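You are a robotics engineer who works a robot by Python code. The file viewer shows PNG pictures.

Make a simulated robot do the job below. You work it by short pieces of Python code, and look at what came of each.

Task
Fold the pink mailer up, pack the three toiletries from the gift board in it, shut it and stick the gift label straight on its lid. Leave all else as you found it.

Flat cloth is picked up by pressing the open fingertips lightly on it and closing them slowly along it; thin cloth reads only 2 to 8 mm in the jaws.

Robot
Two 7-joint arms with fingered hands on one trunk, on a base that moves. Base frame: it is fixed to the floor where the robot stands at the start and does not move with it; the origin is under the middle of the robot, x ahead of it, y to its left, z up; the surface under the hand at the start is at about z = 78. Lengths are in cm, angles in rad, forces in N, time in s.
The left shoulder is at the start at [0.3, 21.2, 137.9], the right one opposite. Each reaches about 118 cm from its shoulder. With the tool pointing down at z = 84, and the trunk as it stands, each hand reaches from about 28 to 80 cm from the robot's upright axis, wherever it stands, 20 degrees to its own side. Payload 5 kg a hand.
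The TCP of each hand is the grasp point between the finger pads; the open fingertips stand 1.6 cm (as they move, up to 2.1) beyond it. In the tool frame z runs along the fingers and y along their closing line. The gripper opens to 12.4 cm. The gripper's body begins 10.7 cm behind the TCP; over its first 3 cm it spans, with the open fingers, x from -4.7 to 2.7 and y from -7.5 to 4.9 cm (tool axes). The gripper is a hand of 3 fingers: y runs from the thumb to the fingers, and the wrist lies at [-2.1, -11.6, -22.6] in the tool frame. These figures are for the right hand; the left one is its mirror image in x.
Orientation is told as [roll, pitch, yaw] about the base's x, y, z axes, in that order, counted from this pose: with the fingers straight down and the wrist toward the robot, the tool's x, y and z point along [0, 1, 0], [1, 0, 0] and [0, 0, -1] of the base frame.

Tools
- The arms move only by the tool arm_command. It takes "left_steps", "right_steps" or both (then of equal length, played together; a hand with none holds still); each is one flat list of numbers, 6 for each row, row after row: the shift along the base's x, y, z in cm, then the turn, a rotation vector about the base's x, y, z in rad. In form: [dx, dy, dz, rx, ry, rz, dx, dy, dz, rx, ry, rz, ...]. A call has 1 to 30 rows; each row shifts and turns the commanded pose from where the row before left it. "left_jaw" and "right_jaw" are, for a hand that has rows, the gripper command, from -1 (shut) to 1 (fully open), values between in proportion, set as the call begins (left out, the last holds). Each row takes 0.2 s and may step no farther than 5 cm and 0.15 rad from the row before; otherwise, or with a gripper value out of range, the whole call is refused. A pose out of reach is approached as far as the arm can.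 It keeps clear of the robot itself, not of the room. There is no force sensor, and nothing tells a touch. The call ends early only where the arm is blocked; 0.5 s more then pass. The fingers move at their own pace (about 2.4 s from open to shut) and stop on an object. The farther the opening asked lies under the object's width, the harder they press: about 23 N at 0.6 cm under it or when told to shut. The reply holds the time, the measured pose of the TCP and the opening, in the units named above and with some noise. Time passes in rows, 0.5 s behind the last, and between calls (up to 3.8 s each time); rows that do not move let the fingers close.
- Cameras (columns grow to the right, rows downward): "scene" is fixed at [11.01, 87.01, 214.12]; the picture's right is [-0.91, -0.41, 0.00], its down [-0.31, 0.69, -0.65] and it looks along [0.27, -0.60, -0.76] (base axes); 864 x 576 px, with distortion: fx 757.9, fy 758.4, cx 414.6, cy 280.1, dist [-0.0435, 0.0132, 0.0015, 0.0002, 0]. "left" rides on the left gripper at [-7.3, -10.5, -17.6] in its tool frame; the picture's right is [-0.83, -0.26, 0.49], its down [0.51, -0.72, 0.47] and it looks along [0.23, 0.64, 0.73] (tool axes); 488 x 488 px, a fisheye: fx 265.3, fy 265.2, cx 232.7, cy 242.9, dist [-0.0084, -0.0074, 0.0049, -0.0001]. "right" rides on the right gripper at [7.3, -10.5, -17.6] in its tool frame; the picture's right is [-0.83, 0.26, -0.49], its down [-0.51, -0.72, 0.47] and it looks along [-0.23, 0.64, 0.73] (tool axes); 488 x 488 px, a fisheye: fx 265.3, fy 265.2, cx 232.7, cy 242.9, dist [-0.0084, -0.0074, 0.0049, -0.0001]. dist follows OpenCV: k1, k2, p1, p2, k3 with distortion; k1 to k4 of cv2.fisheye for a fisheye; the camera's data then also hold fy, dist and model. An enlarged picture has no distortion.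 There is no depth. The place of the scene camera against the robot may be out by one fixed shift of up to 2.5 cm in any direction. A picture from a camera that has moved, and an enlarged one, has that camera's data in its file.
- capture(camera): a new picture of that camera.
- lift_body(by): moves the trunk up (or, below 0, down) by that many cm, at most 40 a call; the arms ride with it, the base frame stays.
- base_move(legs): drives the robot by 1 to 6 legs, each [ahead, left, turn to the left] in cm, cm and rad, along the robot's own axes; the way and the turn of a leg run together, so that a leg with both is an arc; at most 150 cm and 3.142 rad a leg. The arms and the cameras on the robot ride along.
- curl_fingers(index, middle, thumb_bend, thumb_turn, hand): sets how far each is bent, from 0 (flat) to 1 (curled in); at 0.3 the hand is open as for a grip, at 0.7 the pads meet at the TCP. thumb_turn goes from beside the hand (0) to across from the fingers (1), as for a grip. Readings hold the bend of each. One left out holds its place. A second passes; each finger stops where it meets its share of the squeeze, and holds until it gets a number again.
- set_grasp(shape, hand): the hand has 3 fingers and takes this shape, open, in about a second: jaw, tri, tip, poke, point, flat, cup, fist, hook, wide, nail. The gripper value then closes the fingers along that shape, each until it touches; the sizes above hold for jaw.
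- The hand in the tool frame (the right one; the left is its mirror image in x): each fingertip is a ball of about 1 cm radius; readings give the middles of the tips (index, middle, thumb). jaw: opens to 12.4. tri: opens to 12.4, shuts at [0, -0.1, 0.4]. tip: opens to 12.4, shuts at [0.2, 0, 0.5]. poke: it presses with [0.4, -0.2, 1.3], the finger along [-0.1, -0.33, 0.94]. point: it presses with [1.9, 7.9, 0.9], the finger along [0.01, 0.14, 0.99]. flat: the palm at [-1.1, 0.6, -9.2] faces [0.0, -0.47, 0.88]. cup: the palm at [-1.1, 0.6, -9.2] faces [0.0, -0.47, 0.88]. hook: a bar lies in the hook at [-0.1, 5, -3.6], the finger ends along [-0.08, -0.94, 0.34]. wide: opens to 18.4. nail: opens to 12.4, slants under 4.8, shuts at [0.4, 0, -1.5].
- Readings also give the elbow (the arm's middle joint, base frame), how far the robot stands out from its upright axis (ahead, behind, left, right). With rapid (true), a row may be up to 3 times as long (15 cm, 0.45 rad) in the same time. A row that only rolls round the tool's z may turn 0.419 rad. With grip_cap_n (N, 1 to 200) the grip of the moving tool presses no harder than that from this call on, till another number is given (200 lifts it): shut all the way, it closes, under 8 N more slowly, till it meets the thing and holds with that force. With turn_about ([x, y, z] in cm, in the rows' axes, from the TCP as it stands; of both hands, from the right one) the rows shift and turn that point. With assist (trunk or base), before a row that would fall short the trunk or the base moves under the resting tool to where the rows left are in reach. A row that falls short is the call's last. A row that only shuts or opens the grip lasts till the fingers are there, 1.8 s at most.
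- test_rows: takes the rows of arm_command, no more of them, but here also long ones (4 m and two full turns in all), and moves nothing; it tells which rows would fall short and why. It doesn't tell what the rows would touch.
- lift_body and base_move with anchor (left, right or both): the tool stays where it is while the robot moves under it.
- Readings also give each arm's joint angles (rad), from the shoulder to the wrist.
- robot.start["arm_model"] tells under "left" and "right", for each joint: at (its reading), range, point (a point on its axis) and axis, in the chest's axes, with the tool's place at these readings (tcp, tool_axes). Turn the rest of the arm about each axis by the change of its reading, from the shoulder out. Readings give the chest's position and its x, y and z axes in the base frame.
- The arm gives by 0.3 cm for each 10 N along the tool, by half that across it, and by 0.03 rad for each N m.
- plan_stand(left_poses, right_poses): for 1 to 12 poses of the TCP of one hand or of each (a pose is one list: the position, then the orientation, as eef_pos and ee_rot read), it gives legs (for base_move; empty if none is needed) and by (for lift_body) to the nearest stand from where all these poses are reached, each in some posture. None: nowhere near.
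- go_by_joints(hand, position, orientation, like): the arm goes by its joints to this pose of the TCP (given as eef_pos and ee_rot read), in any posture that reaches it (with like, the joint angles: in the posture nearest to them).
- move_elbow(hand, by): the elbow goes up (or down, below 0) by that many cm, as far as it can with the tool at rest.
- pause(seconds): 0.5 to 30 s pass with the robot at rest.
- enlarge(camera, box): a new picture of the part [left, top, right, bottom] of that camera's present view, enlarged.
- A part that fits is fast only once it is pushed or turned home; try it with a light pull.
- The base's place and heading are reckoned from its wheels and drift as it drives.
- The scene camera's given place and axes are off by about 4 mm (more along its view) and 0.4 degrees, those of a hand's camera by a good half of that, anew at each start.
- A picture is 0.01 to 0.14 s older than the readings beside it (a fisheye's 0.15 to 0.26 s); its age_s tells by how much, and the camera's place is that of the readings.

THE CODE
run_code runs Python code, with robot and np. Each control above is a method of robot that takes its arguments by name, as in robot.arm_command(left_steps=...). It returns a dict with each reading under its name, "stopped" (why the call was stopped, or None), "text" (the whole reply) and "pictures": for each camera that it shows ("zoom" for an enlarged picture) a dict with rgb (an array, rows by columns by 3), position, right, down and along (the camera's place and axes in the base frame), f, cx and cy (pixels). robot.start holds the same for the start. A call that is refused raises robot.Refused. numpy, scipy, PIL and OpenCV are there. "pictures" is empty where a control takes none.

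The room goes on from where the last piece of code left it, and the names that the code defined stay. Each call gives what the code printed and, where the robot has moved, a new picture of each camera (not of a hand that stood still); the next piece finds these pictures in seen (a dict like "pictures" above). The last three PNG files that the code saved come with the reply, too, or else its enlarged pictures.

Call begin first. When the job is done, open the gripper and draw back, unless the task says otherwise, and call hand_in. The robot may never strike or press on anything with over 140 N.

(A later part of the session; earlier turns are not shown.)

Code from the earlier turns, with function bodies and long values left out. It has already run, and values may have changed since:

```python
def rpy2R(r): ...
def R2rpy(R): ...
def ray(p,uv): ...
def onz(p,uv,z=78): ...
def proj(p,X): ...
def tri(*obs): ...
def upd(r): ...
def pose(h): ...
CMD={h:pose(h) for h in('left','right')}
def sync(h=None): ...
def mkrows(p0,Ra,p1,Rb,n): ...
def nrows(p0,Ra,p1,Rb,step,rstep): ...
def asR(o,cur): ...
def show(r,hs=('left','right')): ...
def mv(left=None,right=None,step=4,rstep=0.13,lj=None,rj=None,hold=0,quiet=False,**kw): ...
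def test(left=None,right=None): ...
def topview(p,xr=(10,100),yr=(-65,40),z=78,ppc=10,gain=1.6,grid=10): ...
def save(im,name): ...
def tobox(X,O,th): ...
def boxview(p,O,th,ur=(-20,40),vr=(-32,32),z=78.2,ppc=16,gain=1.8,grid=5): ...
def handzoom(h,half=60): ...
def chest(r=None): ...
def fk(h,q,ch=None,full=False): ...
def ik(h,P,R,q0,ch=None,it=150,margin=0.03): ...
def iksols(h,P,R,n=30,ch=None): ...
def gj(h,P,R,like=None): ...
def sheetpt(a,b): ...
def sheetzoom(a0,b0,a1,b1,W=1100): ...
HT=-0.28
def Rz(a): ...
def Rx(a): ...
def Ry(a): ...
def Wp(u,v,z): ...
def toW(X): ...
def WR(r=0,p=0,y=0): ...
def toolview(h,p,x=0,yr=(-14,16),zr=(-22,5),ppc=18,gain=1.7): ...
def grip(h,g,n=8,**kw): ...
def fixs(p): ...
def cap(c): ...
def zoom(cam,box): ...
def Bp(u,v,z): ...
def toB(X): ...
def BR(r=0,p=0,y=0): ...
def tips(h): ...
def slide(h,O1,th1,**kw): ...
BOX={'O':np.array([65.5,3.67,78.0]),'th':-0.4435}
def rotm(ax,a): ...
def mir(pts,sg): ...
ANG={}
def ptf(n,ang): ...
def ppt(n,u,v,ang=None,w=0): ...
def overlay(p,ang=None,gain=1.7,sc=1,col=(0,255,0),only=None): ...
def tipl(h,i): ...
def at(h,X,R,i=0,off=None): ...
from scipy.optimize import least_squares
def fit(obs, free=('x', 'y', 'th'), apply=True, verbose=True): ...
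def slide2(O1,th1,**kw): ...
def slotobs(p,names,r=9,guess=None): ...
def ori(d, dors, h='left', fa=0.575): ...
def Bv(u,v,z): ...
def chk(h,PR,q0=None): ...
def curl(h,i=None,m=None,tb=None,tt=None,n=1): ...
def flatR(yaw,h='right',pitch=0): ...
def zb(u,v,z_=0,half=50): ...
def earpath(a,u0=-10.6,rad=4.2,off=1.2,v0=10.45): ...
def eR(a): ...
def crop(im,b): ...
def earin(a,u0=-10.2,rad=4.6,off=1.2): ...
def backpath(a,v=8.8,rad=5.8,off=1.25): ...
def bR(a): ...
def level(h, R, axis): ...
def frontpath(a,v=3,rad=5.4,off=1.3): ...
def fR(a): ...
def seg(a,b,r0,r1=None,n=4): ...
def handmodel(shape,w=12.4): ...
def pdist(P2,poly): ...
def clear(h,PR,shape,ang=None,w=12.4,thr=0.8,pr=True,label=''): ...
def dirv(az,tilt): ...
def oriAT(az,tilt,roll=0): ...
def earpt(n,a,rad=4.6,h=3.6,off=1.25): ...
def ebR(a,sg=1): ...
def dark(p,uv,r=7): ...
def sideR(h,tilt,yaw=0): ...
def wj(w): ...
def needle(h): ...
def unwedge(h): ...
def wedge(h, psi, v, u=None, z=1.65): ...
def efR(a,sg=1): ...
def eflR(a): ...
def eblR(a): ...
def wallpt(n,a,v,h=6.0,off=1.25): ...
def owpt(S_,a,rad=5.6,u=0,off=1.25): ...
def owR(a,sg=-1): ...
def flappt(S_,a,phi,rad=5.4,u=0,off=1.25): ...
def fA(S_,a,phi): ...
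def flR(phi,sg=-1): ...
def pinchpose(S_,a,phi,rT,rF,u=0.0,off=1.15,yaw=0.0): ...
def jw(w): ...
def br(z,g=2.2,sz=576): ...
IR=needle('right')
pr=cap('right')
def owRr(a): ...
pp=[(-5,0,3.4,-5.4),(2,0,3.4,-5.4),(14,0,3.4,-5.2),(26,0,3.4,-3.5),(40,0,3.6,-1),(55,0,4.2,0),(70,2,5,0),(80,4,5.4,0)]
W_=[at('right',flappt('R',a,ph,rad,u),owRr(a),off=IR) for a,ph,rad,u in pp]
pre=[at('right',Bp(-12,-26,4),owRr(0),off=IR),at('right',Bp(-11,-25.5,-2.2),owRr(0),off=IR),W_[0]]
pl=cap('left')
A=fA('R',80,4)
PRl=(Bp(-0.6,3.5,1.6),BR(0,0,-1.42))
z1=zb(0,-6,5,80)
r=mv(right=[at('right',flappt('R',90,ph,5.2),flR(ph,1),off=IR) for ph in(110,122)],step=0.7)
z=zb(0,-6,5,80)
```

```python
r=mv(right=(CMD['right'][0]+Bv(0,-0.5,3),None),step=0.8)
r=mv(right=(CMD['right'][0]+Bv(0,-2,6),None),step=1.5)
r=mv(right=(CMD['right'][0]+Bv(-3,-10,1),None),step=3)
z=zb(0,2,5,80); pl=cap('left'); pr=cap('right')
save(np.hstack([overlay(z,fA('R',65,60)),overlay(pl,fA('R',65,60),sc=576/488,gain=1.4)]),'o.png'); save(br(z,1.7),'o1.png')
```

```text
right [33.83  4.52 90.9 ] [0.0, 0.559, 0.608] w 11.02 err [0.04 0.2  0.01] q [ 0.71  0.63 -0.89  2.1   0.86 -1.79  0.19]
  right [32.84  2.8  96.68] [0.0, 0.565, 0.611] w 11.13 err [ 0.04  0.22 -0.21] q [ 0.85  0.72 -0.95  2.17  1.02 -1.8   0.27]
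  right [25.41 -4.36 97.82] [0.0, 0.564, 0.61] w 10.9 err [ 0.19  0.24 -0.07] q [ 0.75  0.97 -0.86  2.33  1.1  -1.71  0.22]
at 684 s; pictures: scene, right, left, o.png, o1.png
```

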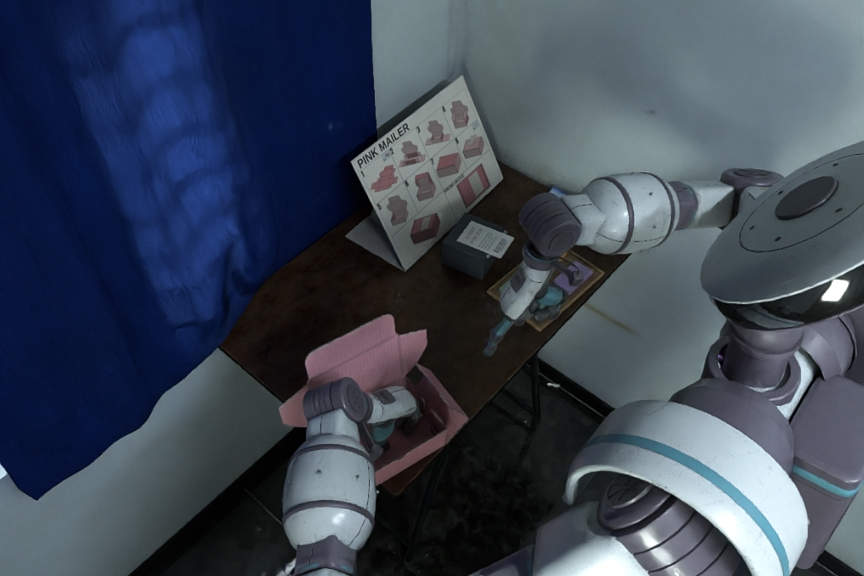

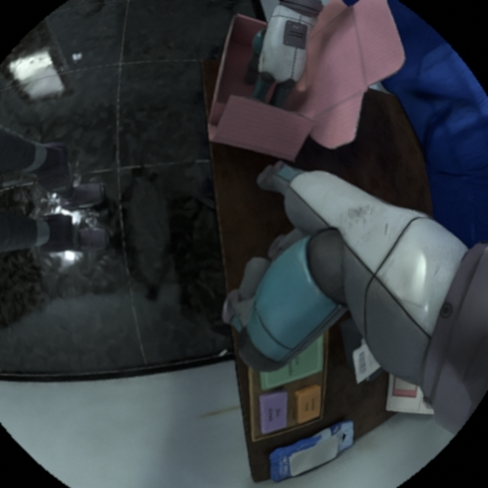

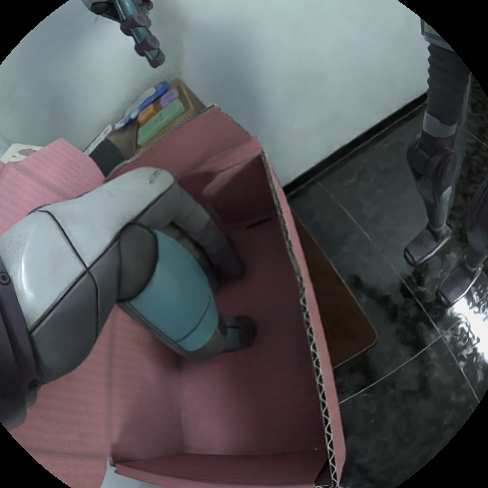

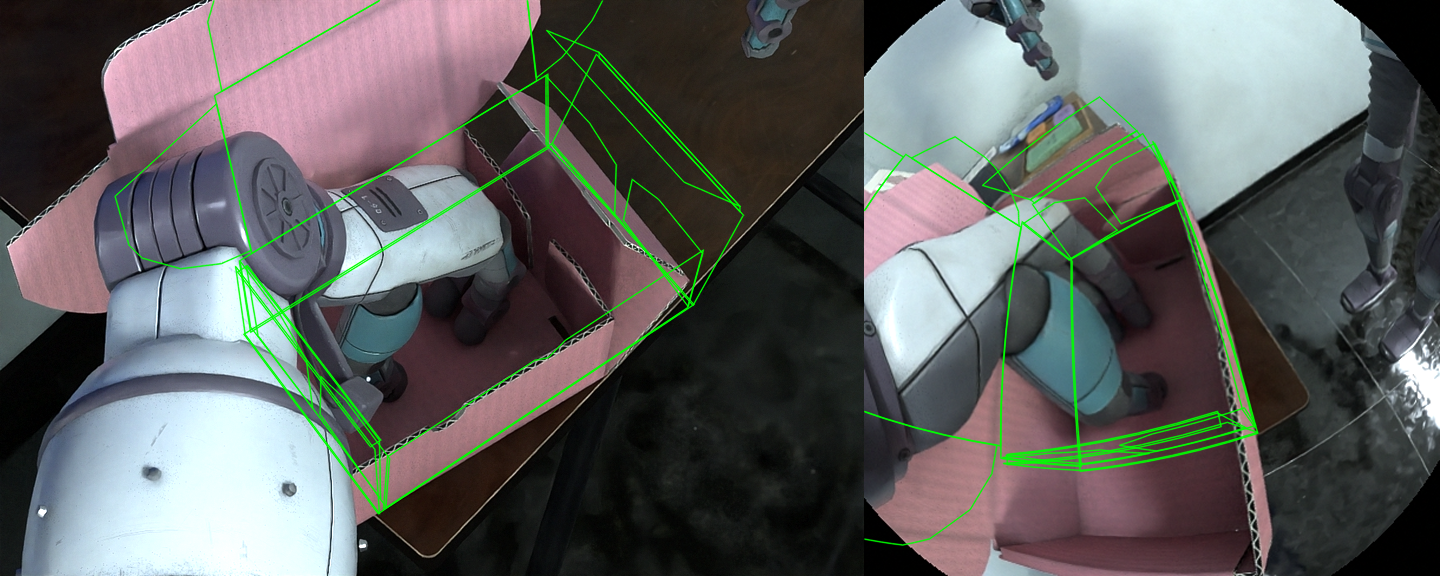

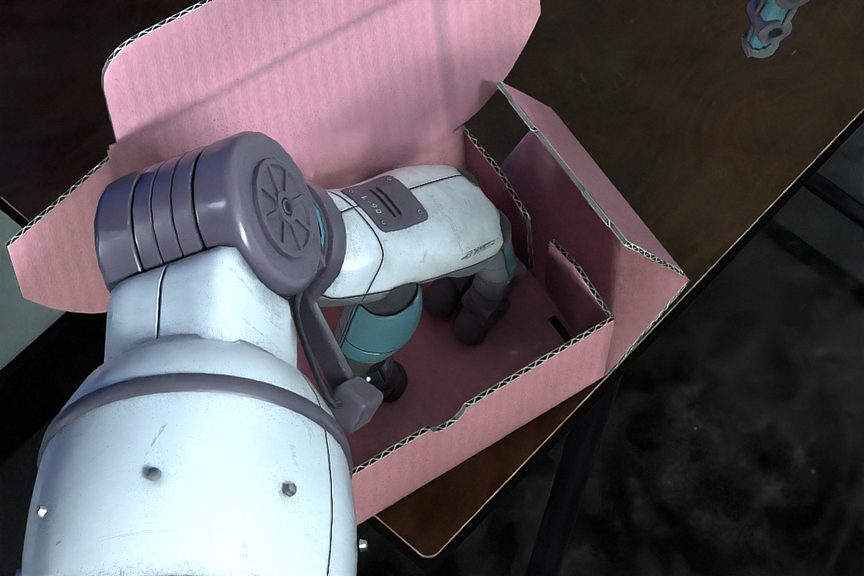

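```python
BOX['O']=BOX['O']+Bv(-0.5,6,0)
fit([(z,'base',-2.2,-10.25,(552,319)),(z,'F',-14,-10.45,(612,320)),(z,'F',-14,1,(432,430)),(z,'F',-14,-1,(464,408)),(z,'B',14.15,-10.45,(464,130)),(z,'oR',-6.7,-10.85,(607,373)),(z,'oR',-6.7,-18.2,(688,280)),(z,'iR',-6.1,-26,(629,244)),(z,'iR',6.1,-26,(499,84)),(z,'lid',27.15,9.65,(109,150))],free=('x','y','th','F','oR','iR','lid'))
ANG['iR']=ANG['rR']=ANG['iR']/2
print(toB(pose('left')[0]))
r=mv(left=(CMD['left'][0]+[0,0,1],None),step=0.6,quiet=True)
P=toB(CMD['left'][0])
r=mv(left=[(Bp(-0.6,2,3),BR(0,0,-1.5)),(Bp(-0.6,2,11),BR(0,0,-1.5)),(Bp(-0.6,10.55,11),BR(0,0,-np.pi/2))],step=2.5)
z=zb(0,2,5,80); pl=cap('left')
save(np.hstack([overlay(z),overlay(pl,sc=576/488,gain=1.4)]),'o.png')
```

```text
{'x': 48.472, 'y': 22.778, 'th': -0.463, 'F': 80.332, 'oR': 76.021, 'iR': -133.012, 'lid': -9.104} res [1.16 0.87 0.78 0.68 1.28 1.26 3.29 2.85 3.37 0.88] W [42.65 18.38 78.  ] -0.183
[-0.93 -3.01  1.91]
  left [52.71 32.54 89.15] [0.006, 0.0, -2.037] w 3.72 err [0.07 0.05 0.15] q [ 0.79  0.9  -0.89  1.76  1.63 -1.28 -1.18]
at 687 s; pictures: scene, left, o.png
```

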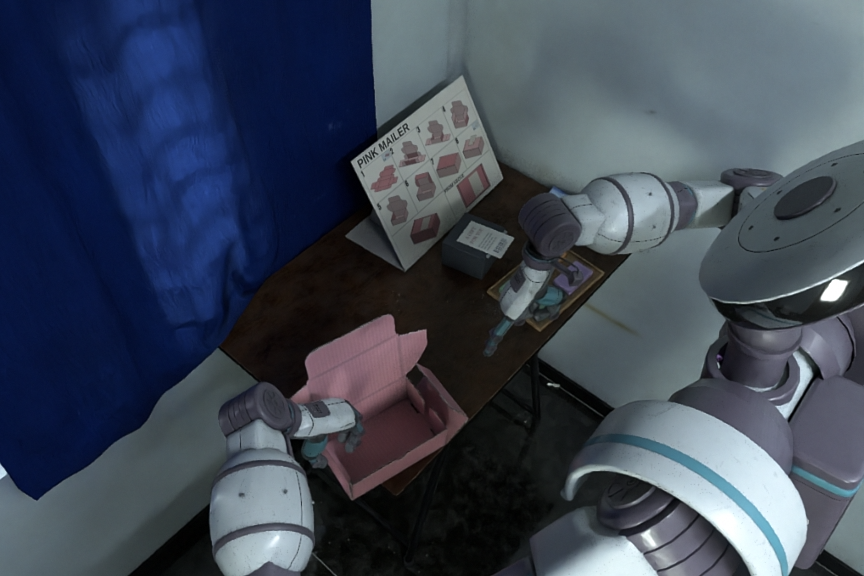

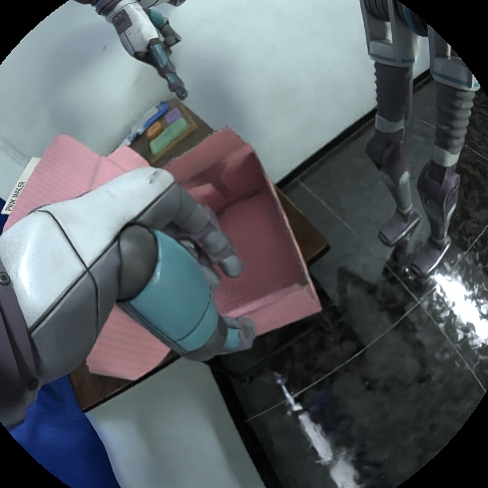

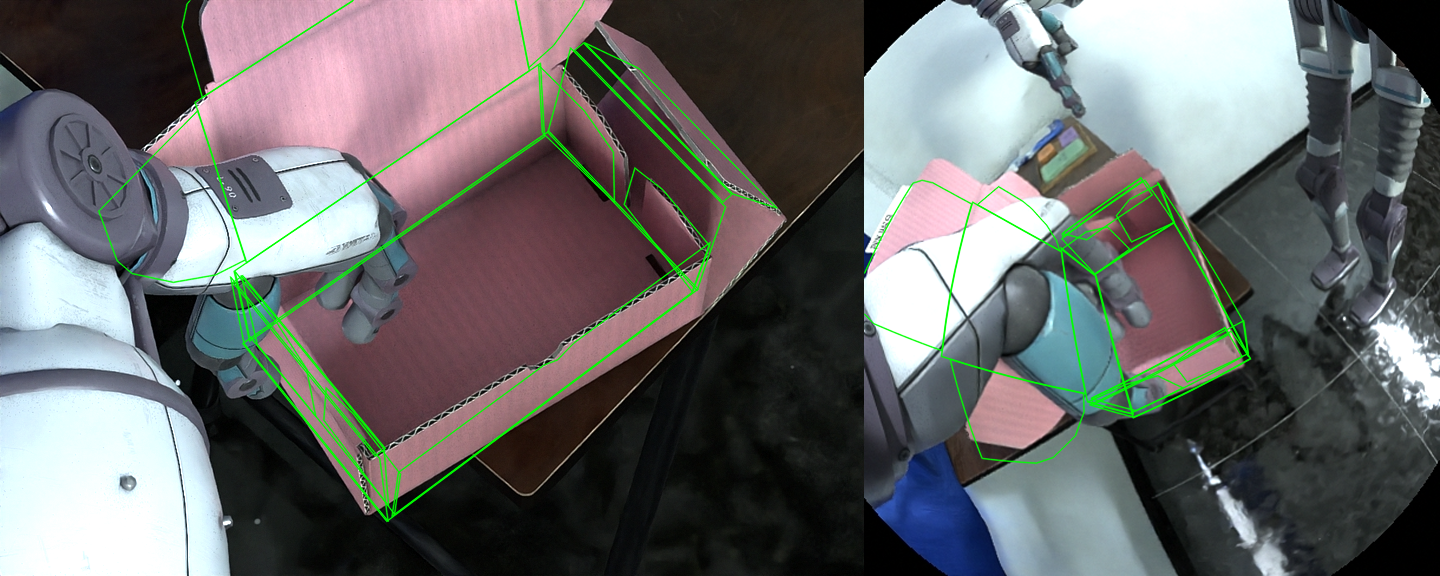

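```python
ANG.update(F=84,oR=55,rR=35,iR=35,lid=-7)
obs=[(z,'base',-2.2,-10.25,(649,257)),(z,'B',14.15,-10.45,(561,67)),(z,'oR',-6.7,-10.85,(704,311)),(z,'oL',-6.7,10.85,(367,513)),(z,'oL',-6.7,18.2,(360,452)),(z,'F',-14,-10.45,(709,257)),(z,'F',-14,10.45,(375,459))]
fit(obs,free=('x','y','th','F'))
def fitwing(S_,obs):
    def f(x):
        A=fA(S_,*x); out=[]
        for o in obs:
            c,d=ray(o[0],o[4]); X=ppt(o[1],o[2],o[3],A,0.05)-c; out+=list(X-d*(X@d))
        return np.array(out)
    sol=least_squares(f,[55,70]); print(sol.x,np.linalg.norm(f(sol.x).reshape(-1,3),axis=1)); ANG.update(fA(S_,*sol.x))
fitwing('R',[(z,'oR',-6.7,-18.2,(785,218)),(z,'iR',-6.1,-26,(726,182)),(z,'iR',6.1,-26,(598,22))])
save(np.hstack([overlay(z),overlay(pl,sc=576/488,gain=1.4)]),'o.png')
```

```text
{'x': 48.302, 'y': 22.759, 'th': -0.56, 'F': 83.747} res [0.1  0.16 0.11 0.11 0.05 0.02 0.08] W [42.5  18.32 78.  ] -0.28
[42.29 81.74] [0.08 0.05 0.03]
at 687 s; pictures: o.png
```

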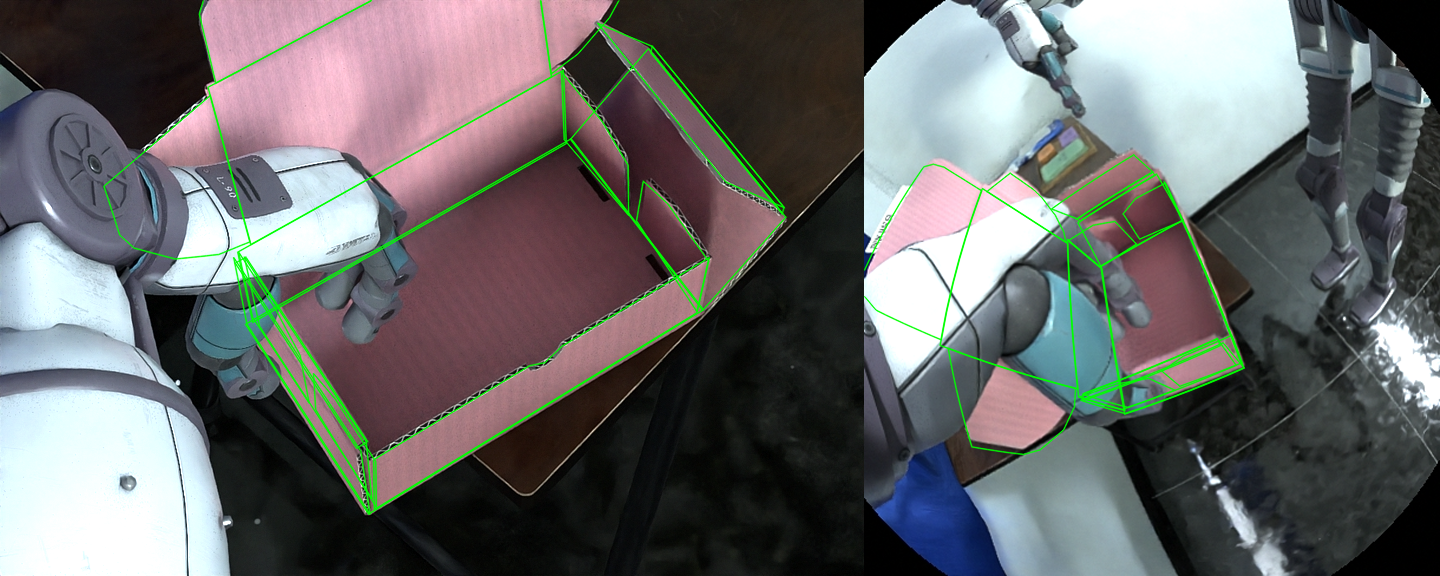

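```python
PRp=(Bp(-0.6,10.55,5.0),BR(0,0,-np.pi/2))
r=mv(left=[(PRp[0]+[0,0,6],PRp[1]),PRp],step=2)
r=grip('left',jw(0.5),6); print(r['left_gripper_width'])
r=slide('left',Wp(45,11,0),HT-0.15,step=0.8,rstep=0.04)
r=grip('left',jw(3.6),5)
PRl=(Bp(-0.6,3.5,1.55),BR(0,0,-1.42))
r=mv(left=[(CMD['left'][0]+[0,0,6],None),(PRl[0]+[0,0,9.5],PRl[1]),(PRl[0]+[0,0,1],PRl[1])],step=2.5)
r=mv(left=PRl,step=0.5)
z=zb(0,-4,5,80); pl=cap('left')
save(np.hstack([overlay(z),overlay(pl,sc=576/488,gain=1.4)]),'o.png')
print([toB(t) for t in tips('right')])
```

```text
left [53.34 32.   83.04] [0.004, -0.001, -2.137] w 3.72 err [-0.05 -0.02  0.04] q [ 0.77  0.83 -0.92  1.63  1.62 -1.3  -1.35]
0.68
  left [52.68 24.92 83.09] [0.007, 0.005, -2.002] w 0.62 err [0.14 0.04 0.09] q [ 0.79  0.75 -0.96  1.66  1.51 -1.21 -1.12]
  left [49.72 18.45 80.57] [0.007, -0.004, -1.856] w 3.52 err [ 0.12 -0.02  0.02] q [ 0.76  0.67 -0.99  1.7   1.35 -1.09 -0.89]
  left [49.58 18.65 79.9 ] [0.007, -0.002, -1.854] w 3.56 err [-0.02  0.18  0.35] q [ 0.75  0.67 -1.    1.68  1.35 -1.08 -0.9 ]
[array([ -8.65, -16.59,  16.17]), array([-10.83, -25.87,  24.79]), array([-12.85, -24.99,  24.25])]
at 699 s; pictures: scene, left, o.png
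```

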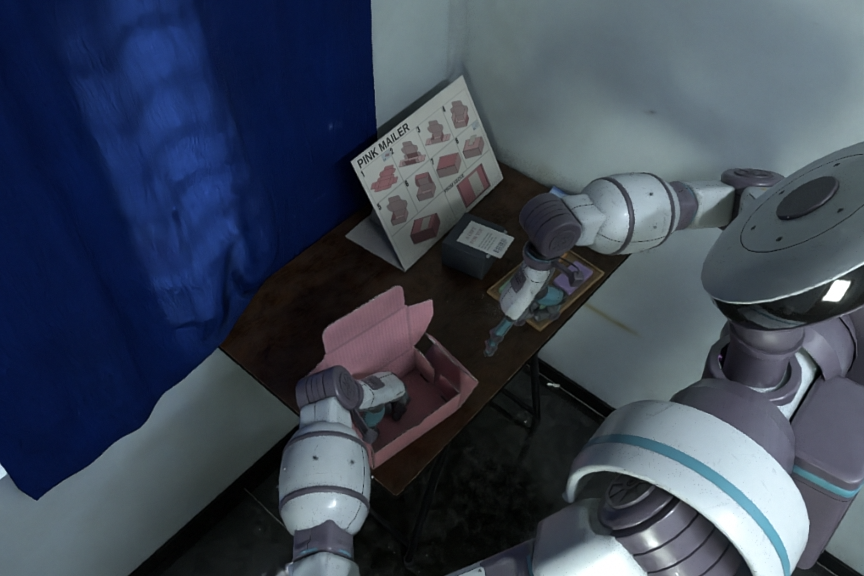

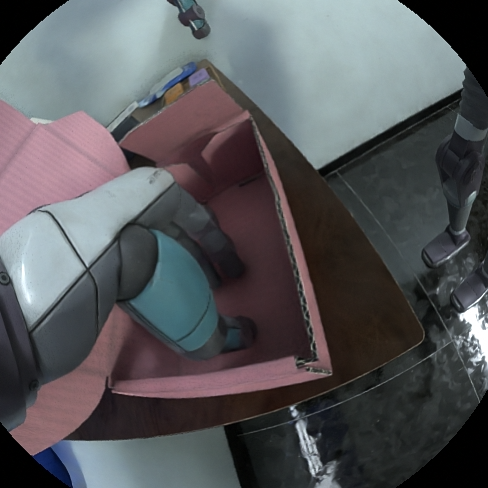

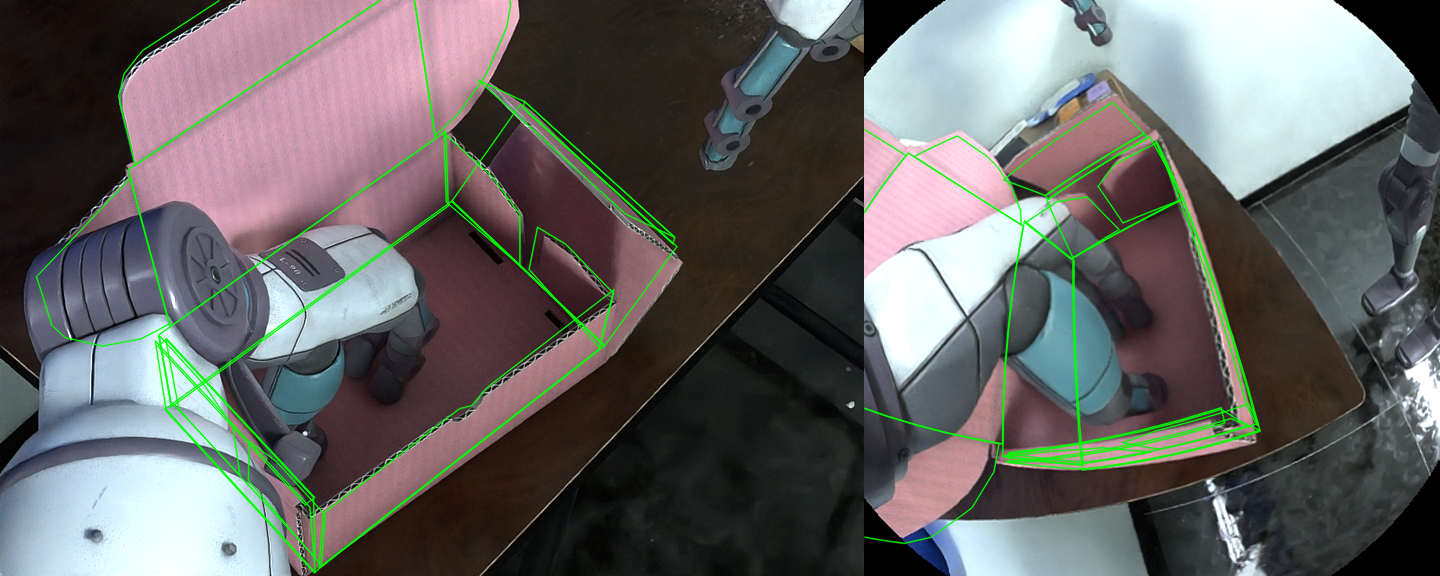

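```python
obs=[(z,'base',-2.2,-10.25,(547,314)),(z,'base',3.6,-10.25,(485,248)),(z,'B',14.15,-10.45,(451,135)),(z,'oR',-6.7,-10.85,(606,356)),(z,'oL',-6.7,18.2,(299,508)),(z,'F',-14,-10.45,(614,303))]
sol=fit(obs,free=('x','y','th','F')); assert np.abs(sol.fun).max()<0.35
for ph in (75,90,105,120): clear('left',pose('left'),'jaw',fA('R',90,ph),w=3.6,thr=0.8,label=ph)
pp=[(25,82,None),(40,82,None),(55,82,None),(70,82,None),(82,82,None),(89,82,None)]
def opt(a): return at('right',owpt('R',a,6.0),oriAT(65,np.interp(a,[25,60,90],[12,18,30])),off=IR)
for a in (28,42,60,80,89): clear('right',opt(a),'needle',fA('R',max(a,42),82),label=a)
```

```text
{'x': 48.601, 'y': 15.345, 'th': -0.47, 'F': 83.621} res [0.16 0.12 0.14 0.13 0.08 0.04] W [44.83 11.27 78.  ] -0.19
75 [('index', 'base', -0.06), ('index', 'table', 0.18), ('middle', 'base', -0.04), ('middle', 'table', 0.2), ('thumb', 'base', 0.11), ('thumb', 'table', 0.35)]
90 [('index', 'base', -0.06), ('index', 'table', 0.18), ('middle', 'base', -0.04), ('middle', 'table', 0.2), ('thumb', 'base', 0.11), ('thumb', 'table', 0.35)]
105 [('index', 'base', -0.06), ('index', 'table', 0.18), ('middle', 'base', -0.04), ('middle', 'table', 0.2), ('thumb', 'base', 0.11), ('thumb', 'table', 0.35)]
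120 [('index', 'base', -0.06), ('index', 'table', 0.18), ('middle', 'base', -0.04), ('middle', 'table', 0.2), ('thumb', 'base', 0.11), ('thumb', 'table', 0.35)]
28 [('middle', 'table', -1.05), ('thumb', 'table', -1.19)]
42 [('index', 'oR', -0.19), ('index', 'rR', 0.35), ('middle', 'table', -0.74), ('thumb', 'table', -1.1)]
60 [('index', 'oR', -0.25), ('index', 'rR', 0.61), ('thumb', 'table', -0.42)]
80 [('index', 'oR', -0.28), ('index', 'rR', 0.58)]
89 [('index', 'eFR', 0.55), ('index', 'eBR', 0.02), ('index', 'oR', -0.29), ('index', 'rR', 0.54)]
at 699 s; pictures: none, as the robot has not moved
```

```python
def tpose(S_,T,pitch,w,u=-0.5):
    sg=1 if S_=='L' else -1; p=np.radians(pitch)
    y=Bv(0,-sg*np.cos(p),np.sin(p)); x=Bv(sg,0,0); z_=np.cross(x,y)
    return (T+y*(w+2)/2-0.35*z_,np.stack([x,y,z_],1))
pre=[(28,6.6,45,10),(42,6.4,45,10),(55,6.3,45,9),(70,6.2,46,7)]
PP=[]
for a,rT,pt,w in pre:
    PR=tpose('R',owpt('R',a,rT,-0.7,1.15),pt,w); PP.append(PR)
    clear('right',PR,'jaw',fA('R',max(a,42),82),w=w,thr=0.7,label=a); chk('right',PR); print(toW(PR[0]+PR[1]@np.array([-2.1,-11.6,-22.6])))
path=[(72,82,6.2,5.2),(84,86,6.2,5.2),(89,100,6.2,5.1),(90,115,6.0,5.0),(90,130,5.6,4.8),(90,143,5.1,4.5),(90,155,4.7,4.2),(90,165,4.5,3.9),(90,173,4.4,3.7),(90,180,4.3,3.6)]
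for p in path:
    PR,w,A=pinchpose('R',*p,u=-0.5); print(p,toB(PR[0]),round(w,2),'pitch',round(np.degrees(np.arcsin(PR[1][2,1])))); clear('right',PR,'jaw',A,w=w,thr=0.4)
t=test(right=[(PP[0][0]+[0,0,9],PP[0][1])]+PP+[pinchpose('R',*p,u=-0.5)[0] for p in path])
```

```text
28 [('index', 'iR', 0.04)]
right e 0.0 q [ 0.32  0.73 -0.58  1.65  2.22 -0.89 -1.65] mg 0.64 elbow [-33.78 -62.57  23.77] wrist [  1.44 -37.36  14.45]
[ 39.12 -25.72  92.47]
42 [('thumb', 'oR', 0.1), ('thumb', 'rR', 0.1), ('thumb', 'iR', 0.52)]
right e 0.0 q [ 0.32  0.73 -0.58  1.68  2.21 -0.87 -1.61] mg 0.66 elbow [-33.45 -62.58  23.91] wrist [  1.44 -36.51  15.79]
[ 39.28 -24.89  93.82]
55 [('thumb', 'oR', 0.2), ('thumb', 'rR', 0.37)]
right e 0.0 q [ 0.33  0.73 -0.59  1.7   2.19 -0.86 -1.59] mg 0.67 elbow [-33.21 -62.49  23.95] wrist [  1.44 -35.9   16.51]
[ 39.4  -24.29  94.54]
70 [('index', 'iR', -0.07), ('middle', 'iR', -0.06), ('thumb', 'oR', 0.14), ('thumb', 'rR', 0.66)]
right e 0.0 q [ 0.33  0.72 -0.58  1.69  2.2  -0.86 -1.6 ] mg 0.66 elbow [-33.28 -62.01  23.55] wrist [  1.44 -35.44  16.36]
[ 39.49 -23.84  94.39]
(72, 82, 6.2, 5.2) [ -0.7  -11.6    8.65] 5.44 pitch 46
 [('index', 'iR', -0.21), ('middle', 'iR', -0.2), ('thumb', 'oR', 0.16)]
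(84, 86, 6.2, 5.2) [-0.7  -9.71  8.46] 5.4 pitch 31
 [('index', 'iR', -0.21), ('middle', 'iR', -0.2), ('thumb', 'oR', 0.17)]
(89, 100, 6.2, 5.1) [-0.7  -8.81  7.7 ] 5.11 pitch 16
 [('index', 'iR', -0.21), ('middle', 'iR', -0.19), ('thumb', 'oR', 0.17)]
(90, 115, 6.0, 5.0) [-0.7  -8.68  6.88] 4.75 pitch 5
 [('index', 'iR', -0.2), ('middle', 'iR', -0.18), ('thumb', 'eFR', 0.37), ('thumb', 'oR', 0.17)]
(90, 130, 5.6, 4.8) [-0.7  -8.91  6.08] 4.16 pitch -2
 [('index', 'iR', -0.19), ('middle', 'iR', -0.17), ('thumb', 'eFR', 0.36), ('thumb', 'oR', 0.16)]
(90, 143, 5.1, 4.5) [-0.7  -9.27  5.45] 3.41 pitch -5
 [('index', 'iR', -0.17), ('middle', 'iR', -0.15), ('thumb', 'eFR', 0.35), ('thumb', 'oR', 0.16)]
(90, 155, 4.7, 4.2) [-0.7  -9.65  5.  ] 2.63 pitch -7
 [('index', 'iR', -0.14), ('middle', 'iR', -0.12), ('thumb', 'eFR', 0.34), ('thumb', 'oR', 0.15)]
(90, 165, 4.5, 3.9) [-0.7  -9.98  4.8 ] 1.95 pitch -8
 [('index', 'iR', -0.11), ('middle', 'iR', -0.1), ('thumb', 'eFR', 0.33), ('thumb', 'oR', 0.15)]
(90, 173, 4.4, 3.7) [ -0.7  -10.23   4.69] 1.43 pitch -9
 [('index', 'iR', -0.09), ('middle', 'iR', -0.07), ('thumb', 'eFR', 0.33), ('thumb', 'oR', 0.14)]
(90, 180, 4.3, 3.6) [ -0.7  -10.44   4.59] 1.0 pitch -11
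 [('index', 'eFR', 0.38), ('index', 'iR', -0.06), ('middle', 'eBR', 0.4), ('middle', 'iR', -0.06), ('thumb', 'eFR', 0.32), ('thumb', 'oR', 0.14)]
every row is in reach
right fingertips at the last pose, as now bent (base frame): [[47.5, 18.1, 83.4], [44.8, 6.4, 88.1], [42.8, 7.4, 87.5]]
at 699 s; pictures: scene
```

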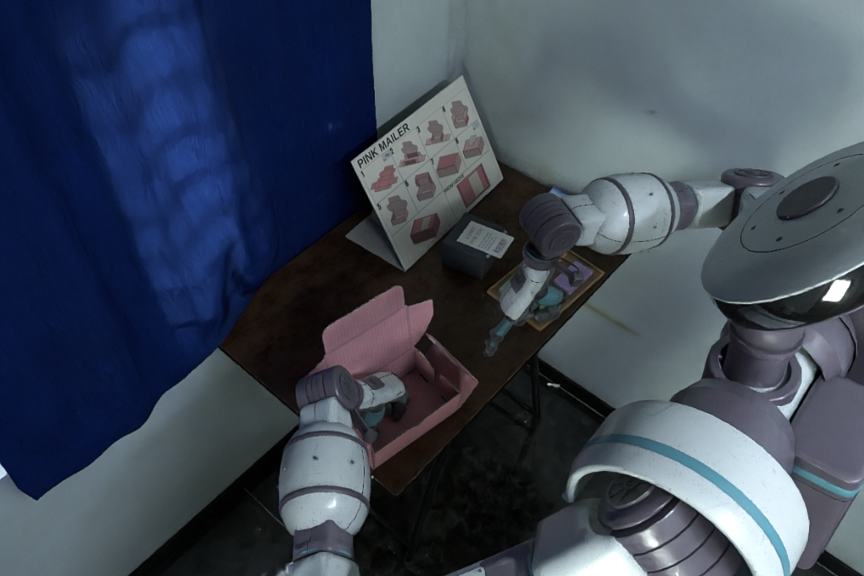

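```python
import inspect
print(ANG); print(BOX)
print(path)
print([ (toB(p[0]).round(2)) for p in PP])
print(pose('left'),pose('right'))
```

```text
{'eFL': 90, 'B': 88.5, 'lid': -7, 'dL': np.float64(0.8642569648606256), 'F': np.float64(83.62135736115795), 'eBR': 88, 'eFR': 88, 'eBL': 90, 'oL': 90, 'rL': 90, 'iL': 90, 'oR': np.float64(42.29246418287682), 'iR': np.float64(40.87057408599888), 'rR': np.float64(40.87057408599888)}
{'O': array([48.6 , 15.35, 78.  ]), 'th': np.float64(-0.4704740777409672)}
[(72, 82, 6.2, 5.2), (84, 86, 6.2, 5.2), (89, 100, 6.2, 5.1), (90, 115, 6.0, 5.0), (90, 130, 5.6, 4.8), (90, 143, 5.1, 4.5), (90, 155, 4.7, 4.2), (90, 165, 4.5, 3.9), (90, 173, 4.4, 3.7), (90, 180, 4.3, 3.6)]
[array([ -0.7 , -13.22,   6.69]), array([ -0.7 , -12.38,   8.04]), array([ -0.7 , -11.76,   8.76]), array([ -0.7 , -11.18,   9.03])]
(array([49.58, 18.65, 79.9 ]), array([[ 0.96, -0.28,  0.01],
       [-0.28, -0.96, -0.  ],
       [ 0.01,  0.  , -1.  ]])) (array([25.26, -4.4 , 97.82]), array([[-0.57,  0.69, -0.44],
       [ 0.82,  0.49, -0.3 ],
       [ 0.  , -0.53, -0.85]]))
at 699 s; pictures: none, as the robot has not moved
```

```python
r=upd(robot.set_grasp(shape='jaw',hand='right')); robot.pause(seconds=1.5)
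r=mv(right=(CMD['right'][0],CMD['right'][1]),rj=jw(10),hold=4)
s=cap('scene')
save(overlay(s,ANG,gain=1.3),'a.png')
z=zb(0,-8,4,70); save(overlay(z,ANG,gain=1.3),'b.png')
print(toB(pose('right')[0]))
```

```text
right [25.36 -4.38 97.78] [0.002, 0.563, 0.611] w 9.95 err [ 0.14  0.22 -0.11] q [ 0.75  0.97 -0.86  2.33  1.1  -1.71  0.22]
[-11.77 -28.12  19.78]
at 703 s; pictures: scene, right, a.png, b.png
```

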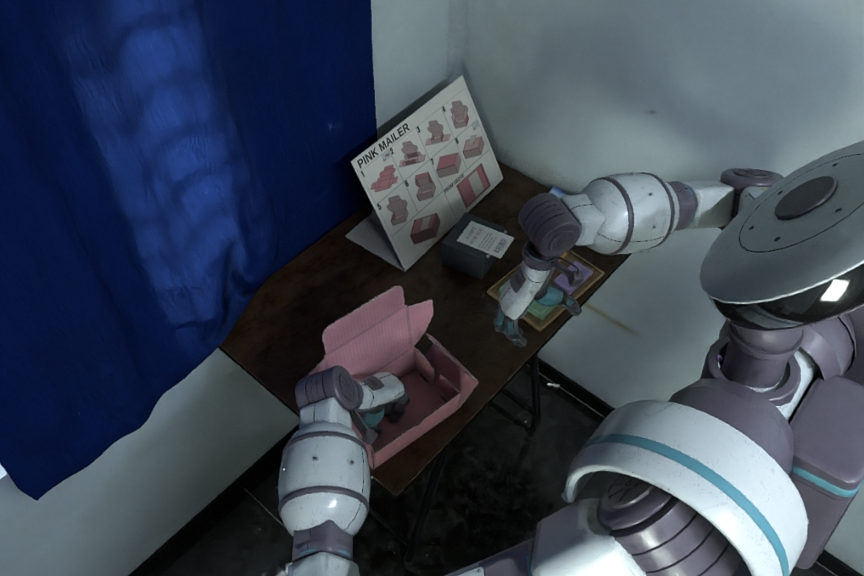

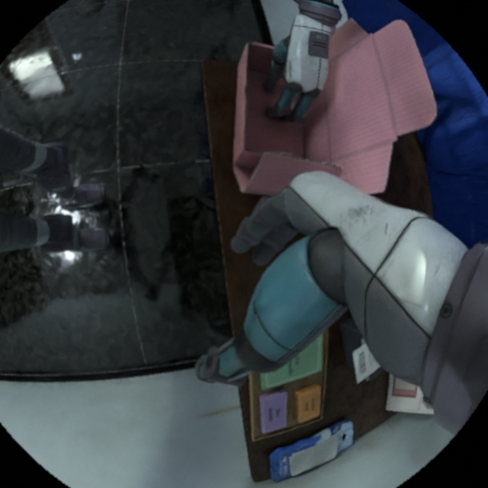

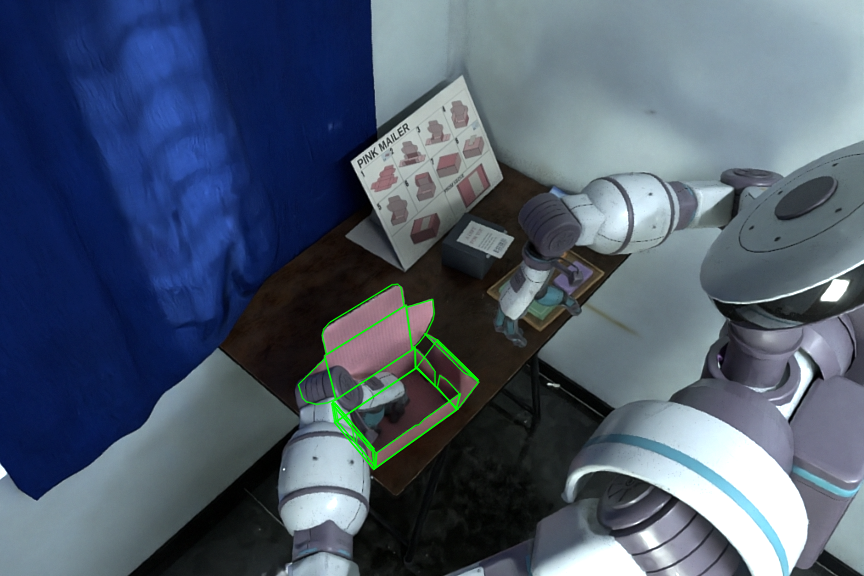

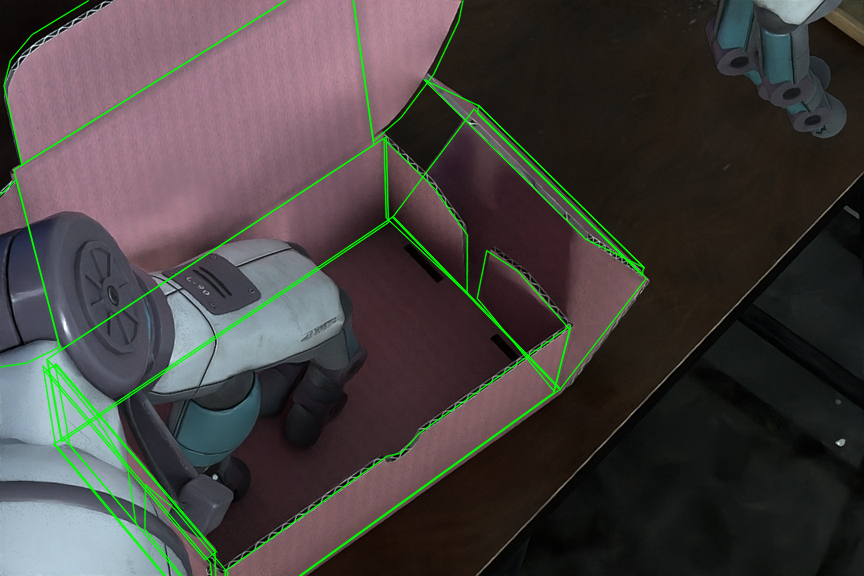

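```python
print(pre)
for p in PP: print(toB(p[0]).round(2), (Rz(BOX['th']).T@p[1]).round(2).tolist())
print(test(right=[(PP[0][0]+[0,0,9],PP[0][1]),PP[0]]))
for dz in (9,6,4,2,1,0):
    for w in (10,11.5):
        clear('right',(PP[0][0]+[0,0,dz],PP[0][1]),'jaw',w=w,label=f'{dz} {w}')
```

```text
[(28, 6.6, 45, 10), (42, 6.4, 45, 10), (55, 6.3, 45, 9), (70, 6.2, 46, 7)]
[ -0.7  -13.22   6.69] [[-1.0, 0.0, 0.0], [-0.0, 0.71, 0.71], [0.0, 0.71, -0.71]]
[ -0.7  -12.38   8.04] [[-1.0, 0.0, 0.0], [-0.0, 0.71, 0.71], [0.0, 0.71, -0.71]]
[ -0.7  -11.76   8.76] [[-1.0, 0.0, 0.0], [-0.0, 0.71, 0.71], [0.0, 0.71, -0.71]]
[ -0.7  -11.18   9.03] [[-1.0, 0.0, -0.0], [-0.0, 0.69, 0.72], [0.0, 0.72, -0.69]]
every row is in reach
right fingertips at the last pose, as now bent (base frame): [[43.4, 8.5, 88.4], [45.6, 7.4, 88.5], [40.3, 0.5, 80.0]]
{'stopped': None, 'text': 'every row is in reach\nright fingertips at the last pose, as now bent (base frame): [[43.4, 8.5, 88.4], [45.6, 7.4, 88.5], [40.3, 0.5, 80.0]]', 'every row is in reach': '', 'right fingertips at the last pose, as now bent (base frame)': [[43.4, 8.5, 88.4], [45.6, 7.4, 88.5], [40.3, 0.5, 80.0]], 'pictures': {}}
9 10 []
9 11.5 []
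6 10 []
6 11.5 []
4 10 [('thumb', 'oR', 0.26), ('thumb', 'rR', -0.12), ('thumb', 'iR', -0.12)]
4 11.5 [('thumb', 'oR', 0.53), ('thumb', 'rR', 0.41), ('thumb', 'iR', 0.41)]
2 10 [('thumb', 'oR', 0.33), ('thumb', 'rR', 0.33), ('thumb', 'iR', 0.75)]
2 11.5 []
1 10 []
1 11.5 []
0 10 [('index', 'iR', 0.0)]
0 11.5 [('index', 'iR', 0.34), ('thumb', 'table', 0.39)]
at 703 s; pictures: scene
```

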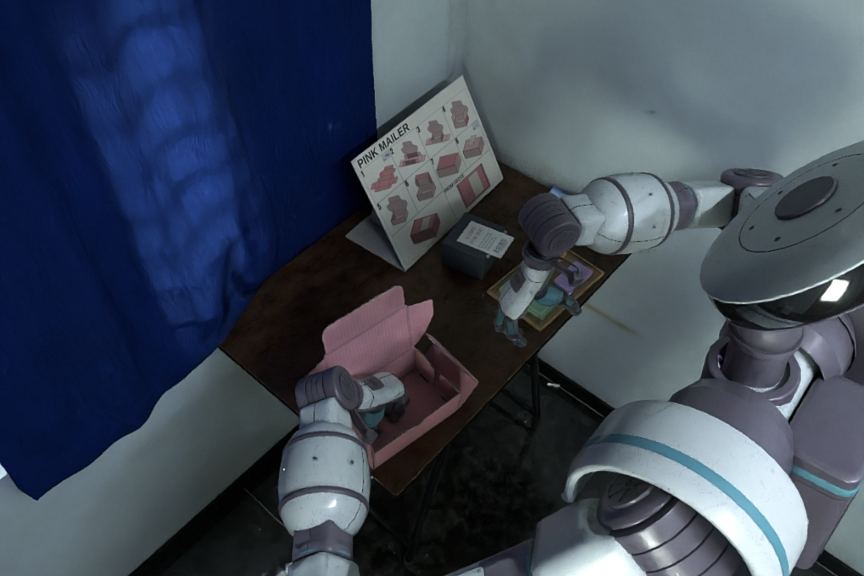

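```python
P0,R0=PP[0]
way=[(P0-9*R0[:,2]+[0,0,2.5],R0),(P0-5*R0[:,2]+[0,0,1.2],R0),(P0-2*R0[:,2]+[0,0,1.0],R0),(P0+[0,0,1.0],R0)]
for x in way: clear('right',x,'jaw',w=10.5,thr=1.2)
r=mv(right=way[0],rj=jw(10.5),step=3,hold=1)
print('elbow',toW(np.array(r['right_elbow'])) if 'right_elbow' in r else [k for k in r.keys()])
```

```text
[]
 []
 []
 [('index', 'iR', 1.04)]
  right [39.15 -1.6  93.57] [0.001, -0.786, 1.1] w 10.47 err [0.05 0.2  0.01] q [ 0.24  0.83 -0.39  1.81  2.22 -0.95 -1.5 ]
elbow [ -3.13 -47.85 104.96]
at 706 s; pictures: scene, right
```

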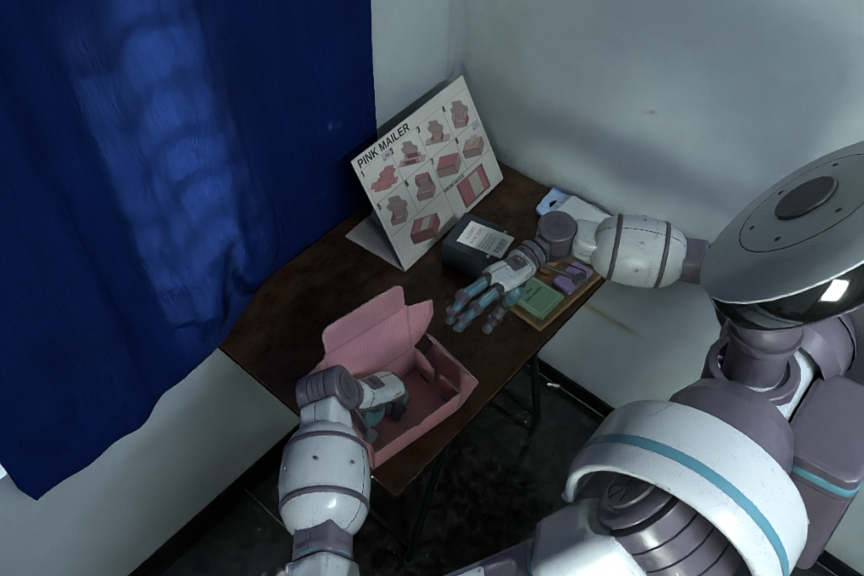

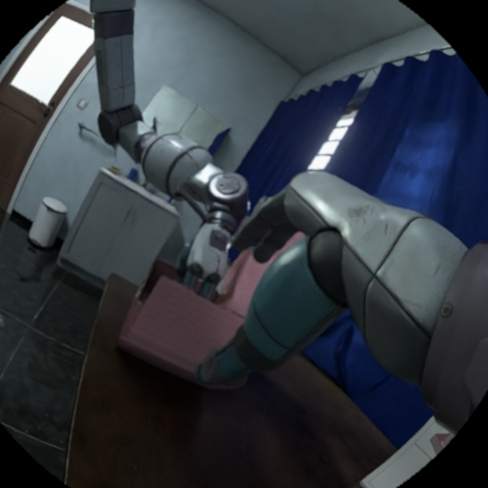

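```python
r=mv(right=way[1:],step=1.2,hold=1)
r=mv(right=[(PP[1][0]+[0,0,0.2],PP[1][1])],rj=jw(10),step=0.7,hold=1)
s=cap('scene')
z=zb(0,-10,4,60); save(overlay(z,ANG,gain=1.3),'b.png')
```

```text
right [42.2   4.15 85.74] [0.002, -0.784, 1.098] w 10.47 err [0.22 0.27 0.05] q [ 0.28  0.69 -0.5   1.67  2.13 -0.93 -1.58]
  right [42.55  4.85 86.39] [0.002, -0.782, 1.098] w 10.08 err [0.19 0.22 0.15] q [ 0.29  0.68 -0.51  1.68  2.12 -0.92 -1.56]
at 711 s; pictures: scene, right, b.png
```

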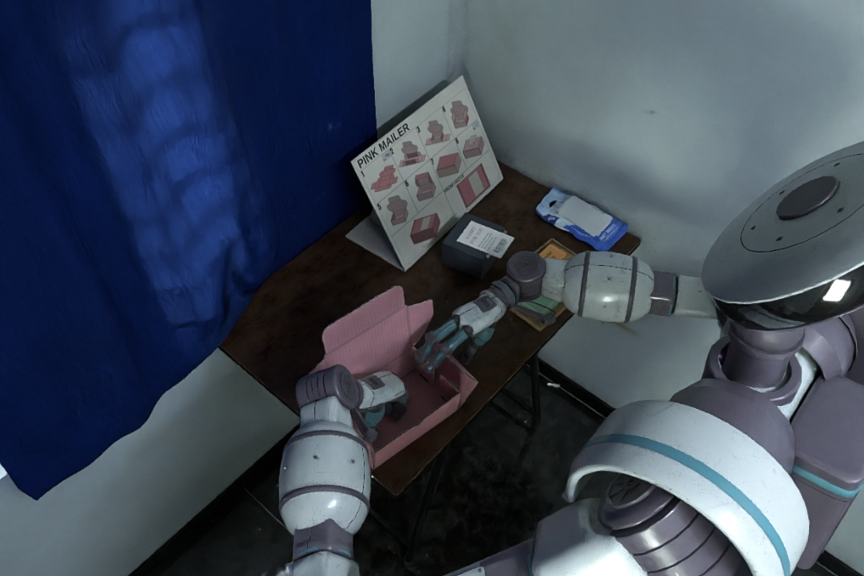

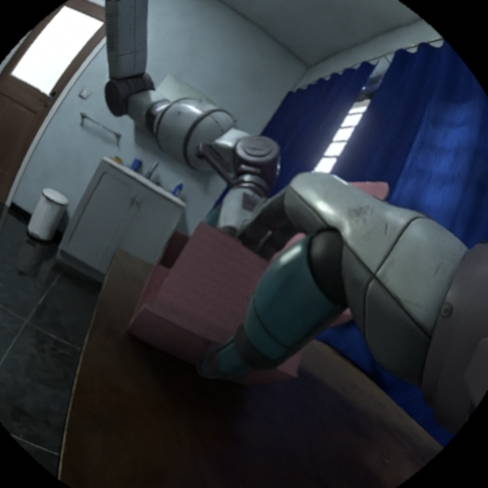

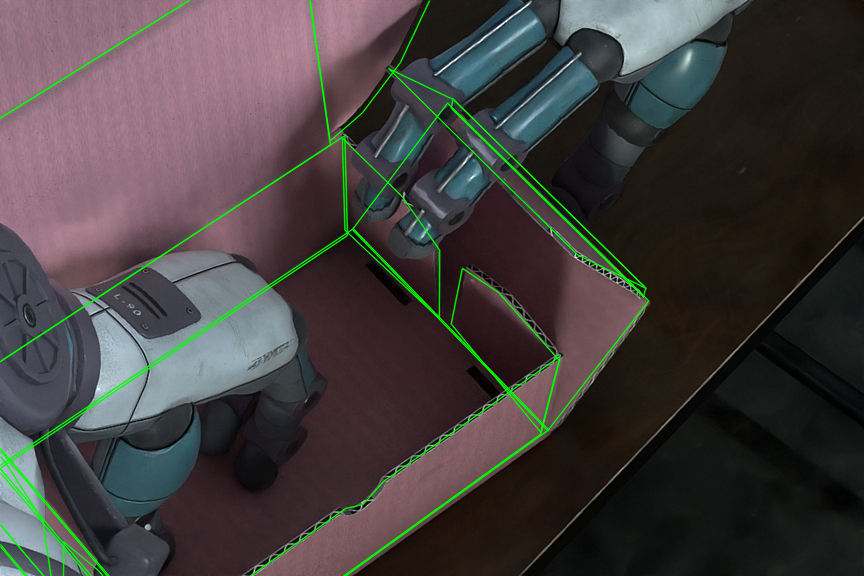

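```python
for i in (2,3):
    r=mv(right=PP[i],rj=jw(pre[i][3]),step=0.7,rstep=0.06,hold=1)
for p in path[:2]:
    PR,w,A=pinchpose('R',*p,u=-0.5)
    print(p,toB(PR[0]).round(2),round(w,2))
    r=mv(right=PR,rj=jw(w),step=0.7,rstep=0.06,hold=1)
z=zb(0,-9,5,60); save(overlay(z,{**ANG,**A},gain=1.3),'b.png')
```

```text
right [42.9   5.29 86.86] [0.002, -0.782, 1.098] w 9.1 err [0.26 0.11 0.1 ] q [ 0.3   0.68 -0.51  1.7   2.11 -0.91 -1.54]
  right [42.95  5.87 86.97] [0.003, -0.801, 1.097] w 8.1 err [ 0.04  0.17 -0.06] q [ 0.3   0.66 -0.51  1.69  2.12 -0.91 -1.55]
(72, 82, 6.2, 5.2) [ -0.7  -11.6    8.65] 5.44
  right [42.96  5.47 86.53] [0.007, -0.794, 1.093] w 6.68 err [ 0.24  0.15 -0.12] q [ 0.29  0.67 -0.5   1.68  2.12 -0.91 -1.55]
(84, 86, 6.2, 5.2) [-0.7  -9.71  8.46] 5.4
  right [43.59  7.19 86.24] [0.0, -0.538, 1.096] w 6.18 err [ 0.01  0.18 -0.22] q [ 0.45  0.76 -0.71  1.79  1.81 -0.78 -1.2 ]
at 715 s; pictures: scene, right, b.png
```

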